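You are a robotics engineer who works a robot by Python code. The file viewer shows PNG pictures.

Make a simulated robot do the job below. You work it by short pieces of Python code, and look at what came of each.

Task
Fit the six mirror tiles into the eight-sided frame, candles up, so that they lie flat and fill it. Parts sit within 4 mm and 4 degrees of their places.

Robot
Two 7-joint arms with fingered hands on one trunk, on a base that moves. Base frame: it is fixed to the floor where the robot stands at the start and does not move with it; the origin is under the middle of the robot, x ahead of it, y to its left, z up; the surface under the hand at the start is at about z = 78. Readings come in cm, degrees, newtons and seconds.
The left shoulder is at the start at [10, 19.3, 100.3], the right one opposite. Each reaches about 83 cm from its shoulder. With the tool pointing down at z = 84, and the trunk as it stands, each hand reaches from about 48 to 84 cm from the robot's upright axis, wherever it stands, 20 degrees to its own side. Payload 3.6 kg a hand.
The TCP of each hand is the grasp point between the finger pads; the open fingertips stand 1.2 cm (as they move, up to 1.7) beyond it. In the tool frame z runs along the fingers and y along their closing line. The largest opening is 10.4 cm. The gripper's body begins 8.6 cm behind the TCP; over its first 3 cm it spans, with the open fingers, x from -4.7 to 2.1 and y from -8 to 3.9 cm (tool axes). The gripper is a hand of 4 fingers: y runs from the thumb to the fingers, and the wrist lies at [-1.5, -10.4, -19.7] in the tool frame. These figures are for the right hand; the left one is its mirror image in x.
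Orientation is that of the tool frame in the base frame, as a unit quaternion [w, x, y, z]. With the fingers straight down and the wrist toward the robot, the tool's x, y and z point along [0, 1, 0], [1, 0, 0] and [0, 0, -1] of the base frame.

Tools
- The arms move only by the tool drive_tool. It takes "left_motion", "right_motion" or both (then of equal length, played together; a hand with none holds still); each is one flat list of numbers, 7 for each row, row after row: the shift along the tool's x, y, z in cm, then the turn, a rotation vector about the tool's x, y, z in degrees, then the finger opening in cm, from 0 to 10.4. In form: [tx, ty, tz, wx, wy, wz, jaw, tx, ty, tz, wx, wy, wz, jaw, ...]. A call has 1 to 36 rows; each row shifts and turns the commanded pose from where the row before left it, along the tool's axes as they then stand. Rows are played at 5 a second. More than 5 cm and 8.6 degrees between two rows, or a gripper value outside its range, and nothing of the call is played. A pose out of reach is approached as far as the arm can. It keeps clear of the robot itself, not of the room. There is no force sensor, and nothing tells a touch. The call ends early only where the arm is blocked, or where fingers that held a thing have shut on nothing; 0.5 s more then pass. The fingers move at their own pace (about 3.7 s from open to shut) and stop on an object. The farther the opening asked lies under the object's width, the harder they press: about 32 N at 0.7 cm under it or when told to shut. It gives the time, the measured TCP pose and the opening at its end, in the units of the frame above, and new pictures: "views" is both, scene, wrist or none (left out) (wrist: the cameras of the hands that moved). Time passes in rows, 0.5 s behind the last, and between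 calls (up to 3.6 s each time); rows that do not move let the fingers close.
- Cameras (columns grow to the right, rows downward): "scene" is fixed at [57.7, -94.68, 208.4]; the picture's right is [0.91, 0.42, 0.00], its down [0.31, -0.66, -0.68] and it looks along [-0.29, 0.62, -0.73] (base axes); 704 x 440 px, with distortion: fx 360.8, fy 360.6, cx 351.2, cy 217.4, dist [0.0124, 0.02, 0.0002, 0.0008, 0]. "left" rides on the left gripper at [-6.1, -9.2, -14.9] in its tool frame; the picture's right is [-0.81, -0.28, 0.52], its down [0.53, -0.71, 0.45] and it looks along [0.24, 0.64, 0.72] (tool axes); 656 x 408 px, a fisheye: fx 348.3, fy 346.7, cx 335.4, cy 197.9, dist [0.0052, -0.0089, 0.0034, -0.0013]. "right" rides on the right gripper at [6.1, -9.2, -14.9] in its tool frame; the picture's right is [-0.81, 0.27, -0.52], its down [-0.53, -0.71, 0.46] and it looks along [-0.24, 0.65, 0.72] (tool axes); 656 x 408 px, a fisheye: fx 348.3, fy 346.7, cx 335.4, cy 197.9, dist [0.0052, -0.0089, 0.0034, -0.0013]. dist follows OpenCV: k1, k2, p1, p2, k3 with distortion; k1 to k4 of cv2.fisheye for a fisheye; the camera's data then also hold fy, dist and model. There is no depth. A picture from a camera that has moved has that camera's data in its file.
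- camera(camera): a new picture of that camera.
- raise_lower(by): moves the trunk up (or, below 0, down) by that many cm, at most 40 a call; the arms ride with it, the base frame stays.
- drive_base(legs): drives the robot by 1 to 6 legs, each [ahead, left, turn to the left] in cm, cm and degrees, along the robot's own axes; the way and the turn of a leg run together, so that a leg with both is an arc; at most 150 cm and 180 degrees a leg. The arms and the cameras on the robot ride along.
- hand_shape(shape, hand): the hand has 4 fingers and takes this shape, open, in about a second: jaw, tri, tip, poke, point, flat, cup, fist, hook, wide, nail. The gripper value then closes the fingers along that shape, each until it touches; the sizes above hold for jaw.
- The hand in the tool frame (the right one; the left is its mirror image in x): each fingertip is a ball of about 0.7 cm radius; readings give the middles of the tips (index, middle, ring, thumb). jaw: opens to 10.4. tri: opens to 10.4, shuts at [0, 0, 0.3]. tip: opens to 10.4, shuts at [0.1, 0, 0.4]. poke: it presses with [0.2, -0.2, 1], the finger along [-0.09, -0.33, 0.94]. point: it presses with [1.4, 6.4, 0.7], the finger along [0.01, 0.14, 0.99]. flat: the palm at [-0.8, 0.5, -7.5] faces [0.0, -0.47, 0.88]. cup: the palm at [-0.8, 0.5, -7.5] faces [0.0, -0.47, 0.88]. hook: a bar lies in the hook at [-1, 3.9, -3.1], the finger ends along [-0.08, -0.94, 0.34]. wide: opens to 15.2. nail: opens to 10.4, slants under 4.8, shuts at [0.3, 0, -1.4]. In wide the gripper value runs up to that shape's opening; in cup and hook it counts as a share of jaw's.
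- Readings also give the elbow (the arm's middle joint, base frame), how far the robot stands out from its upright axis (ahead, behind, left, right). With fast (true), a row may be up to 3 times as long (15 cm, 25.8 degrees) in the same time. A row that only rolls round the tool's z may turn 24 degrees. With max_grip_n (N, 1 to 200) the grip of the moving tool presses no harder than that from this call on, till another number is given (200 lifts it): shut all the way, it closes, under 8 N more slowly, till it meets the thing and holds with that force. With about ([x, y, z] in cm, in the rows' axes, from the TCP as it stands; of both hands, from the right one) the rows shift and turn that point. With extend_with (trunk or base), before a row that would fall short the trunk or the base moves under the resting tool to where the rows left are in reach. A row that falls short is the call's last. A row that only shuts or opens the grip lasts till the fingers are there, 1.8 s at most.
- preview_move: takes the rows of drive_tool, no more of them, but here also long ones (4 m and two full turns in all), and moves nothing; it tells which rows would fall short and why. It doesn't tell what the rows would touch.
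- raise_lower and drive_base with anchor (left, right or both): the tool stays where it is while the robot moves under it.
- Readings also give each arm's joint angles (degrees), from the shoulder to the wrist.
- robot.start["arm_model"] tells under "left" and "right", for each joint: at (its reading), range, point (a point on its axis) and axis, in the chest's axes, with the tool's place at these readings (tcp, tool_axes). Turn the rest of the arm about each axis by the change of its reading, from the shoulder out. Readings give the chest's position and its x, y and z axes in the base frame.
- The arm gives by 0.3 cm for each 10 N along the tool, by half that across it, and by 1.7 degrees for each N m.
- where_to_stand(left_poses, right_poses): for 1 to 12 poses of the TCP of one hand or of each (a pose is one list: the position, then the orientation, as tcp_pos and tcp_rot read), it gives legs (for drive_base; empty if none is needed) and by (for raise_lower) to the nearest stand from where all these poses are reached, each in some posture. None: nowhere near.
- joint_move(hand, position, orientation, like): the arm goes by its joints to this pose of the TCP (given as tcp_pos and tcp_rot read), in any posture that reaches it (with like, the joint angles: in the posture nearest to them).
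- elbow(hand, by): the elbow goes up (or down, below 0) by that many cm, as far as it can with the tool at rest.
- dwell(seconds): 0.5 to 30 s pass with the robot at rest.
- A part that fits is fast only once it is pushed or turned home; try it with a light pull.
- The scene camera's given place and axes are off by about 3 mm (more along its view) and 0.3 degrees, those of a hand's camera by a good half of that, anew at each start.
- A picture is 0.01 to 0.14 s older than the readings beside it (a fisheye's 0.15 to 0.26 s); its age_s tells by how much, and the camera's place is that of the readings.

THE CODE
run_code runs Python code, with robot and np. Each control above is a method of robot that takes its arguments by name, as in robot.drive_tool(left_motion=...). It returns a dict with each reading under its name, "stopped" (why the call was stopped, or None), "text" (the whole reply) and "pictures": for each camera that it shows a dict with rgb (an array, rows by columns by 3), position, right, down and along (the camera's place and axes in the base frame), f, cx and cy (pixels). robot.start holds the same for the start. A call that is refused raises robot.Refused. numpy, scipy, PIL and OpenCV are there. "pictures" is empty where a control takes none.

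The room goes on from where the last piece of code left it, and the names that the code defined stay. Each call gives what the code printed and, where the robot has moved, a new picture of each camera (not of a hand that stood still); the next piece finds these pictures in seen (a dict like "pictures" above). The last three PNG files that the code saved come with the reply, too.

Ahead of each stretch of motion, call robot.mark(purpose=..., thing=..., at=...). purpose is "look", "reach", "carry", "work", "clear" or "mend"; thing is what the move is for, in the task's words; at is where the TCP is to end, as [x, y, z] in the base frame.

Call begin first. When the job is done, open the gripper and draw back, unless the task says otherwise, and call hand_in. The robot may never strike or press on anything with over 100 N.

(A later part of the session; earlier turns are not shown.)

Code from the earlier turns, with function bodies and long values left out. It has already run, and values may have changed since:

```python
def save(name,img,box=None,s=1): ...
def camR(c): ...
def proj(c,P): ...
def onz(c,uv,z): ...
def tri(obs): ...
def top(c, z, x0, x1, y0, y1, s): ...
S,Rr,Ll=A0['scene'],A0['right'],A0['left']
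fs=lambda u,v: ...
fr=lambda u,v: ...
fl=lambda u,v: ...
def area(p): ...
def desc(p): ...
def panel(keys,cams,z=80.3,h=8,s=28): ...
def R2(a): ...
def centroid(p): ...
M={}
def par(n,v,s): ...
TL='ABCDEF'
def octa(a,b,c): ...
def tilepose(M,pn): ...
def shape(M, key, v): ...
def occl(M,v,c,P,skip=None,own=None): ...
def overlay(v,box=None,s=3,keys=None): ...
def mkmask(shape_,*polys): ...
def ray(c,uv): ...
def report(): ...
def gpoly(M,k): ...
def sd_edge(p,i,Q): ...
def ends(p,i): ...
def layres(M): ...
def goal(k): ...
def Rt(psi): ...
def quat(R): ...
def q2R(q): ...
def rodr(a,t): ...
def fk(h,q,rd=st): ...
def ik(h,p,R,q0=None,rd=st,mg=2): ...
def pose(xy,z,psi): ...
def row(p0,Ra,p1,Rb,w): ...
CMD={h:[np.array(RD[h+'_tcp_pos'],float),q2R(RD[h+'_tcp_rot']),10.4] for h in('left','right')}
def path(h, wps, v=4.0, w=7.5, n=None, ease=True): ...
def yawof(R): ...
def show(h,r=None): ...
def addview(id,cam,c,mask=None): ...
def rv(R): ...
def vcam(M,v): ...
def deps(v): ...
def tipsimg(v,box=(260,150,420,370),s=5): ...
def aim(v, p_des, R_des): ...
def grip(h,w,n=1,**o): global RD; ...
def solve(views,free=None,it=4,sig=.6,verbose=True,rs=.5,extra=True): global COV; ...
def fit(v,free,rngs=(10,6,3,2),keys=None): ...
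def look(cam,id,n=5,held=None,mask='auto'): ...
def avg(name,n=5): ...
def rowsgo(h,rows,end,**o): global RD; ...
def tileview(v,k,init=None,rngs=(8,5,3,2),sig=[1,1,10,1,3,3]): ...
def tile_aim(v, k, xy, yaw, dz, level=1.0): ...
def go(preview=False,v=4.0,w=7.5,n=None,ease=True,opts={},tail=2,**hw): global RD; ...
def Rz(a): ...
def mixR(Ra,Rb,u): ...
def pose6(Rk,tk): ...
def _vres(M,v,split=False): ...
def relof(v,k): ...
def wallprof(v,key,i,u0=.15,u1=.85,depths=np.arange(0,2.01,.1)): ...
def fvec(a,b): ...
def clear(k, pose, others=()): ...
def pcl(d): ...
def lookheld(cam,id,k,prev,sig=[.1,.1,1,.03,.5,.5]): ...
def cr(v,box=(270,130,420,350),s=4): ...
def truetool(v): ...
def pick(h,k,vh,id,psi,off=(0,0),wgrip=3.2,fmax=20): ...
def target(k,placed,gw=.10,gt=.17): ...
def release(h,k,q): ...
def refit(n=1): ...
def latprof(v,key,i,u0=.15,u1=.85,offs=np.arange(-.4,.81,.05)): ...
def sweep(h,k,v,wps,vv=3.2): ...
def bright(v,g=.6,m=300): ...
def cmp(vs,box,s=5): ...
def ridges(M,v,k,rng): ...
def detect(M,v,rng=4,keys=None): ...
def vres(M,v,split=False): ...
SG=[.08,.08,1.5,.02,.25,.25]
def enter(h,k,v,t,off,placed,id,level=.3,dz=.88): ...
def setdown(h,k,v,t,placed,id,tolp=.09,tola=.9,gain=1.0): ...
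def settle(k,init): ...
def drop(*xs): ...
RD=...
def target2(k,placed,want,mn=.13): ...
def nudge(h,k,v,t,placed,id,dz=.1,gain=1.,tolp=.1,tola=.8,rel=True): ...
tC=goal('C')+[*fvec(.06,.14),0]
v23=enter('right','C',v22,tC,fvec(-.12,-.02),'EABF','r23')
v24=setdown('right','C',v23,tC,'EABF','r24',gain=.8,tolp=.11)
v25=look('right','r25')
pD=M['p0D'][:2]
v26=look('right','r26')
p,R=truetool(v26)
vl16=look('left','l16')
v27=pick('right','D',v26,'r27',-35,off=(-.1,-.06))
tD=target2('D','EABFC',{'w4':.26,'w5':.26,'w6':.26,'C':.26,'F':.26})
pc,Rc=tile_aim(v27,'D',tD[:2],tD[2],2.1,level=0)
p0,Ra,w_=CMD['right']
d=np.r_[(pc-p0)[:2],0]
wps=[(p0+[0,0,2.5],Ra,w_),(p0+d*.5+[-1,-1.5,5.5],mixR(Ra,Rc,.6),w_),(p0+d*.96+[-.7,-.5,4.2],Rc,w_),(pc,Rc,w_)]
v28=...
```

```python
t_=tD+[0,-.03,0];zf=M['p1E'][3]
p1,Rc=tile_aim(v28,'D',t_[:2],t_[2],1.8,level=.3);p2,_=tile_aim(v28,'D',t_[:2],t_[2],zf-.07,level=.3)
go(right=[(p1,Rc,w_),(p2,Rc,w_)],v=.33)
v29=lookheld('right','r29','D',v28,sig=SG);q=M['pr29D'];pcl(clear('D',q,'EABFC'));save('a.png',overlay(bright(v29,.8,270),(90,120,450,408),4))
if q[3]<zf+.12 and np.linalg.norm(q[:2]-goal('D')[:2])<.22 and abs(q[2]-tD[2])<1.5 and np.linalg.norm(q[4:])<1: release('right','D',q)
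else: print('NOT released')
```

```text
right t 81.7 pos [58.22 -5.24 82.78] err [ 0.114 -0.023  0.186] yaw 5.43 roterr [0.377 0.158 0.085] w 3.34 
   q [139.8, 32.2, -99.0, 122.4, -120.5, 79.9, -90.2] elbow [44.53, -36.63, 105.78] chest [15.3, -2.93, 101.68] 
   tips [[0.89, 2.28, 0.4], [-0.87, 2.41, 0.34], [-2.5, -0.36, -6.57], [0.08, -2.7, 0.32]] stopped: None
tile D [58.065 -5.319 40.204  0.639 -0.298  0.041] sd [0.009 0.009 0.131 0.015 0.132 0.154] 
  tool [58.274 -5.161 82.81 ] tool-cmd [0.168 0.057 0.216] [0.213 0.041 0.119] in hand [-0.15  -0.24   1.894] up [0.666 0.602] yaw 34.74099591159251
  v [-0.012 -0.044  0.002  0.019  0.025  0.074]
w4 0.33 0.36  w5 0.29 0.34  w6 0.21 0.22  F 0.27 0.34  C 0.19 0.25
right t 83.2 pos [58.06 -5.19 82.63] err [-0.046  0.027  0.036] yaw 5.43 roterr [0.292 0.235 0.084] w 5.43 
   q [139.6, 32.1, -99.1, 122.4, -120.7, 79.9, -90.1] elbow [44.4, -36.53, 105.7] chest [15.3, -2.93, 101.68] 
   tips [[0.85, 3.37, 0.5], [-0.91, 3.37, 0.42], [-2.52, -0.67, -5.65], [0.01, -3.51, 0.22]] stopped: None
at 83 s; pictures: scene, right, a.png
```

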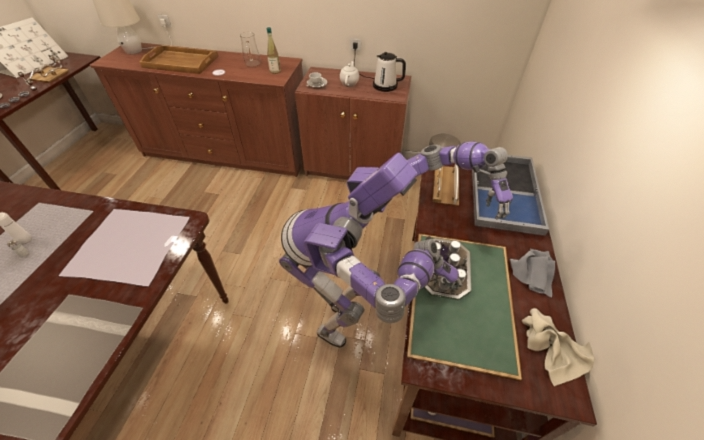

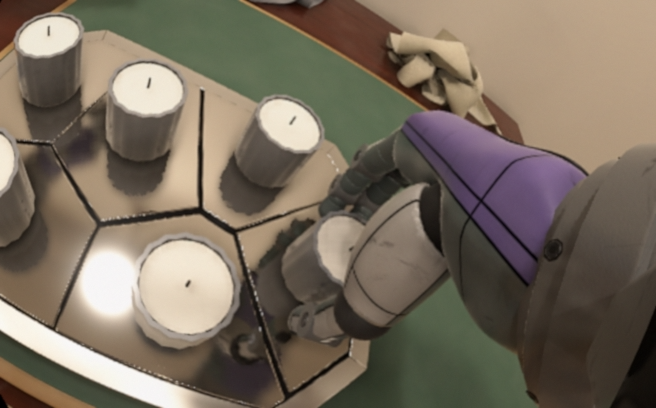

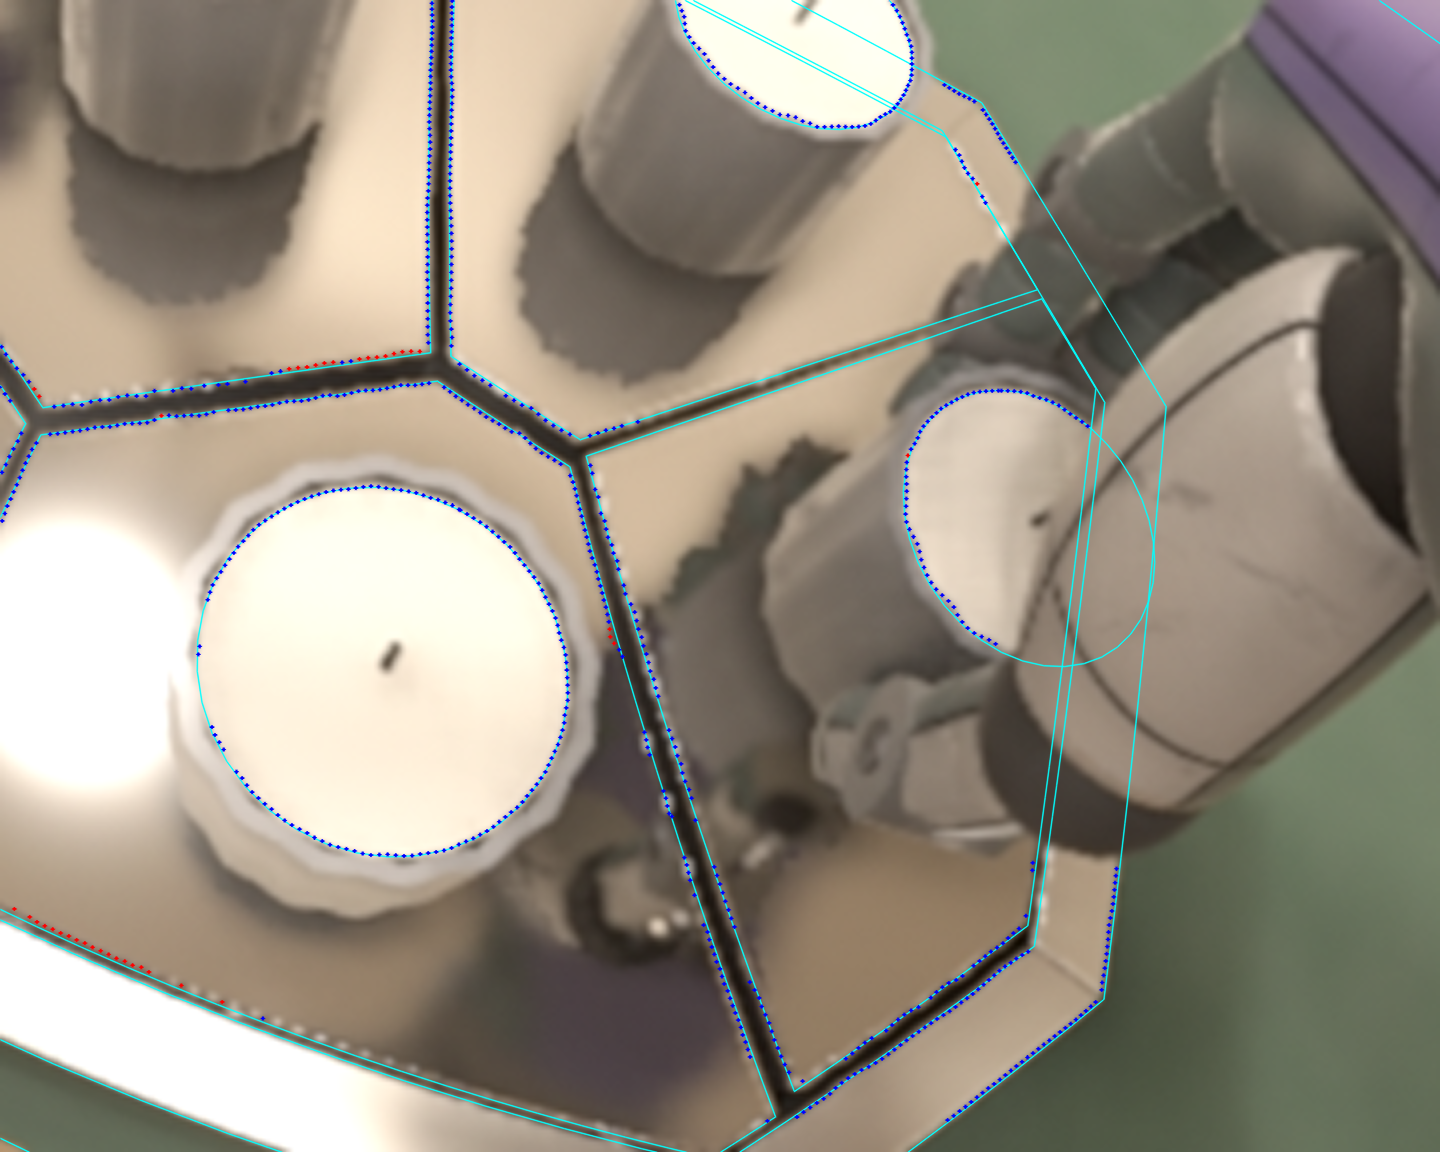

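```python
v30=look('right','r30')
p0,Ra,_=CMD['right']
robot.mark(purpose='clear',thing='mirror tile',at=[58.,-17.,100.])
go(right=[(p0+[0,0,4.5],Ra,5.6),([58,-8.5,92.5],Rt(6),7.5),([58,-17,100],Rt(8),10.4)],v=2.6)
v31=look('right','r31');vl17=look('left','l17');vs=addview('s1','scene',avg('scene'),None)
for k in TL:
    par('pf'+k,M['p1'+k],[.5,.5,3,.5,2,2])
    for x in (v30,v31,vl17): x['st'][k]='pf'+k
for rng in (4,2.5):
    for x in (v30,v31,vl17): detect(M,x,rng)
    solve([v30,v31,vl17],free=['pf'+k for k in TL]+['v_r30','v_r31','v_l17'])
for k in TL:
    q=M['pf'+k];g=goal(k);print(k,'off %.1f mm, turn %.1f deg, height %.2f cm, tilt %.1f deg'%(10*np.linalg.norm(q[:2]-g[:2]),q[2]-g[2],q[3],np.linalg.norm(q[4:])))
save('a.png',v31['c']['rgb'],(0,60,330,360),4);save('b.png',np.hstack([S['rgb'][130:440,390:610],vs['c']['rgb'][130:440,390:610]]),s=3)
```

```text
right t 86.0 pos [ 58.12 -16.95 100.15] err [0.12 0.05 0.15] yaw 7.87 roterr [ 0.162  0.011 -0.135] w 9.86 
   q [150.4, 50.9, -78.6, 116.5, -95.7, 89.9, -121.6] elbow [37.03, -44.96, 109.33] chest [15.27, -2.94, 101.73] 
   tips [[0.88, 5.93, 0.32], [-0.79, 5.84, 0.41], [-2.52, -0.67, -5.65], [0.06, -5.87, 0.11]] stopped: None
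r30 1541 0.17; r31 792 0.11; l17 739 0.12; 
r30 1571 0.17; r31 796 0.11; l17 737 0.12; 
A off 0.6 mm, turn -0.1 deg, height 0.56 cm, tilt 0.2 deg
B off 1.9 mm, turn 0.6 deg, height 0.57 cm, tilt 0.6 deg
C off 1.8 mm, turn 0.4 deg, height 0.58 cm, tilt 0.5 deg
D off 1.7 mm, turn 0.3 deg, height 0.61 cm, tilt 0.3 deg
E off 0.8 mm, turn 0.0 deg, height 0.57 cm, tilt 0.2 deg
F off 0.9 mm, turn -0.2 deg, height 0.51 cm, tilt 0.2 deg
at 86 s; pictures: scene, right, a.png, b.png
```

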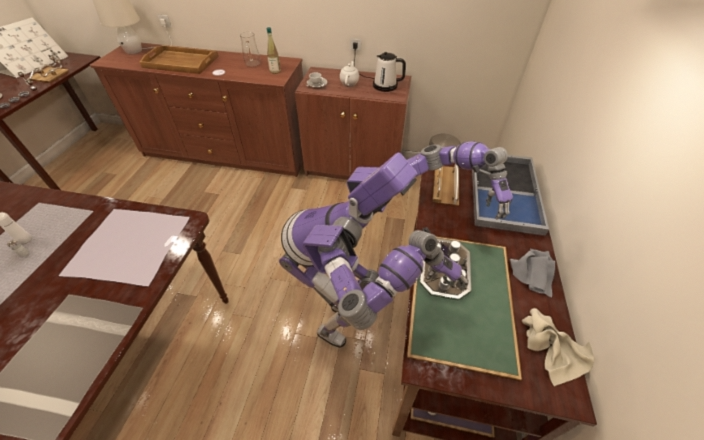

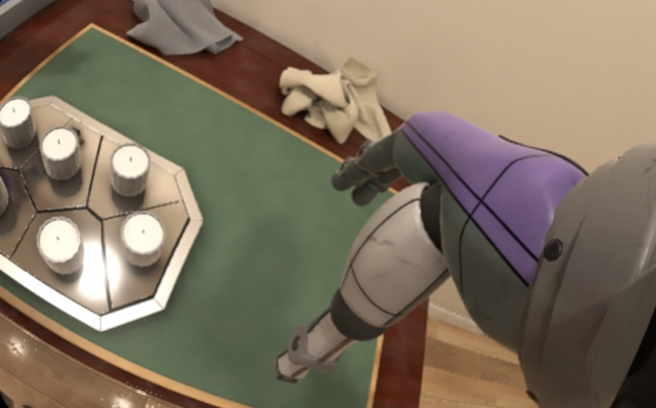

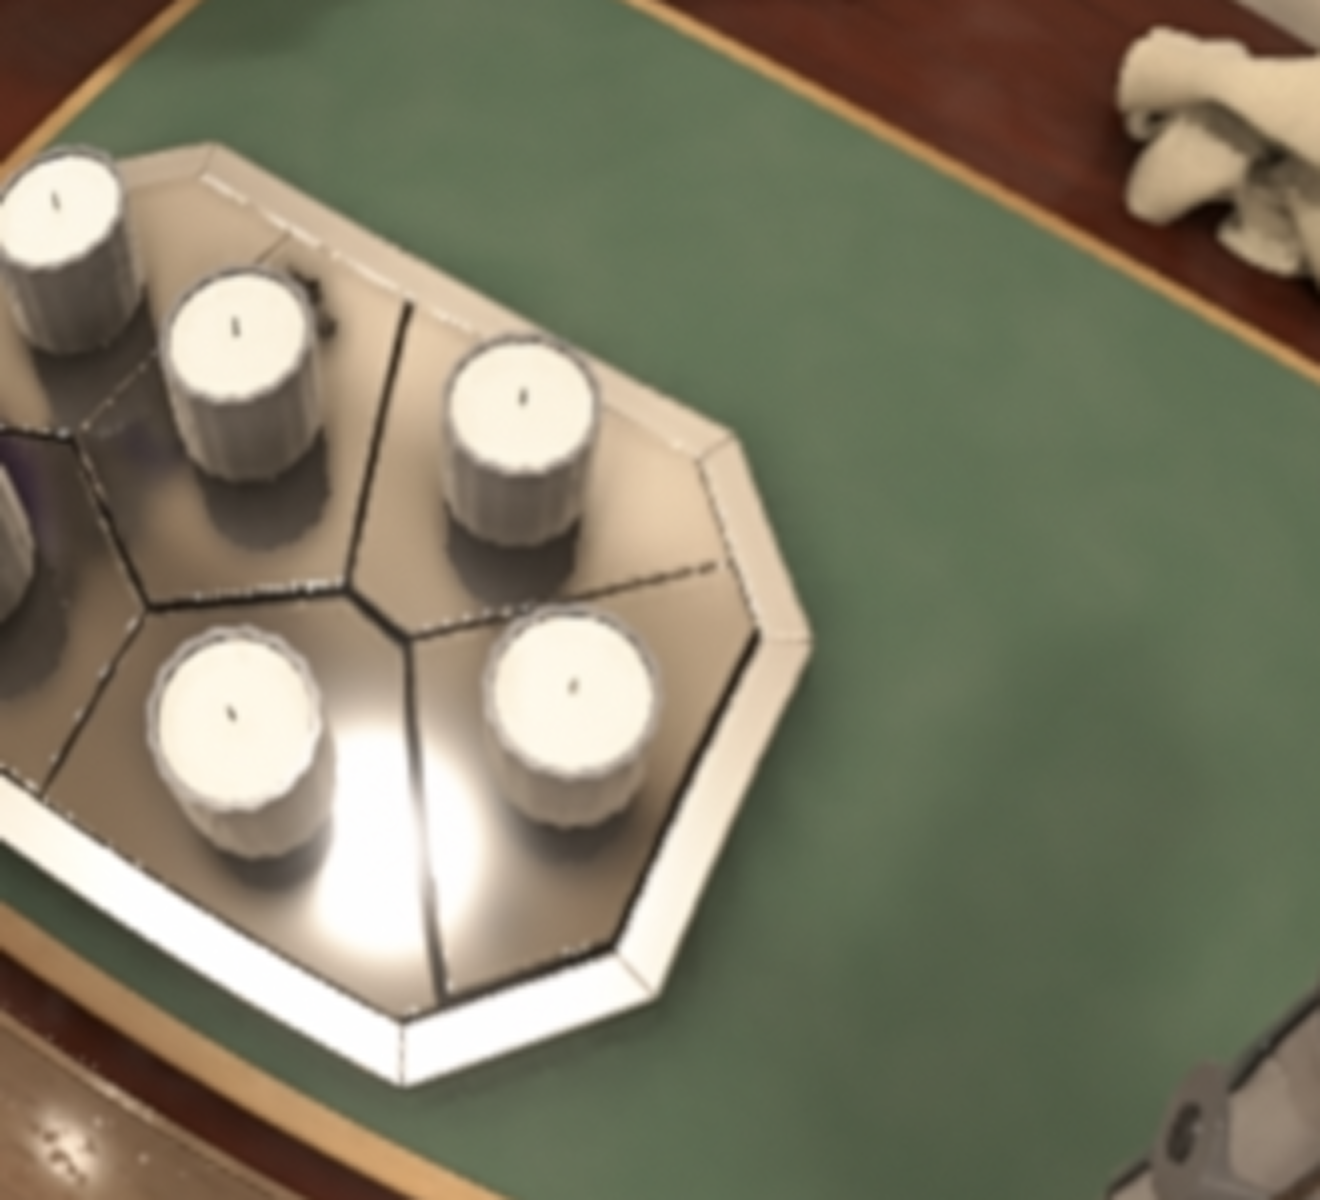

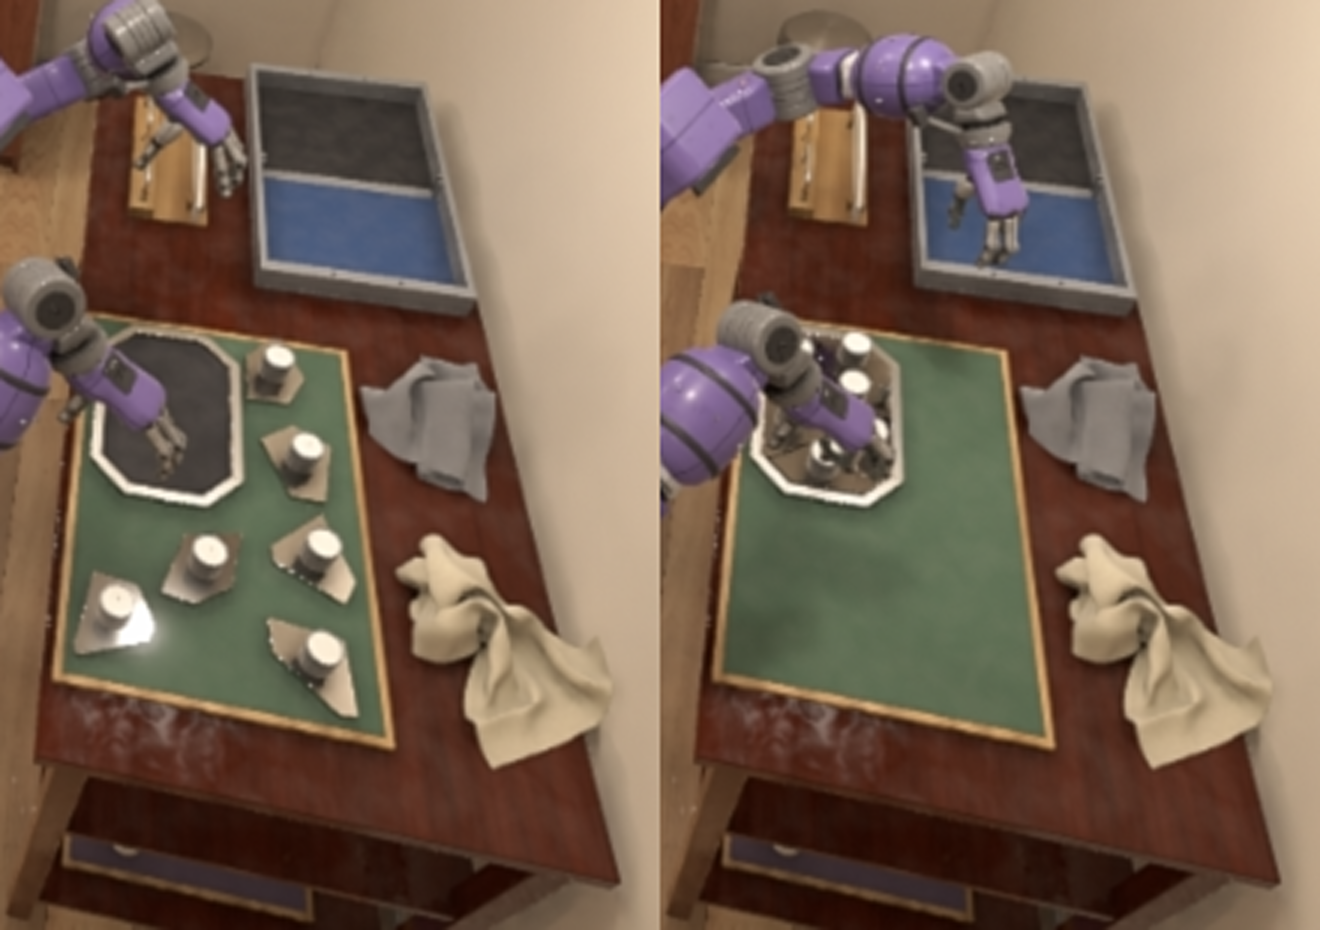

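Request:
hand_in()

```text
Handed in.
```

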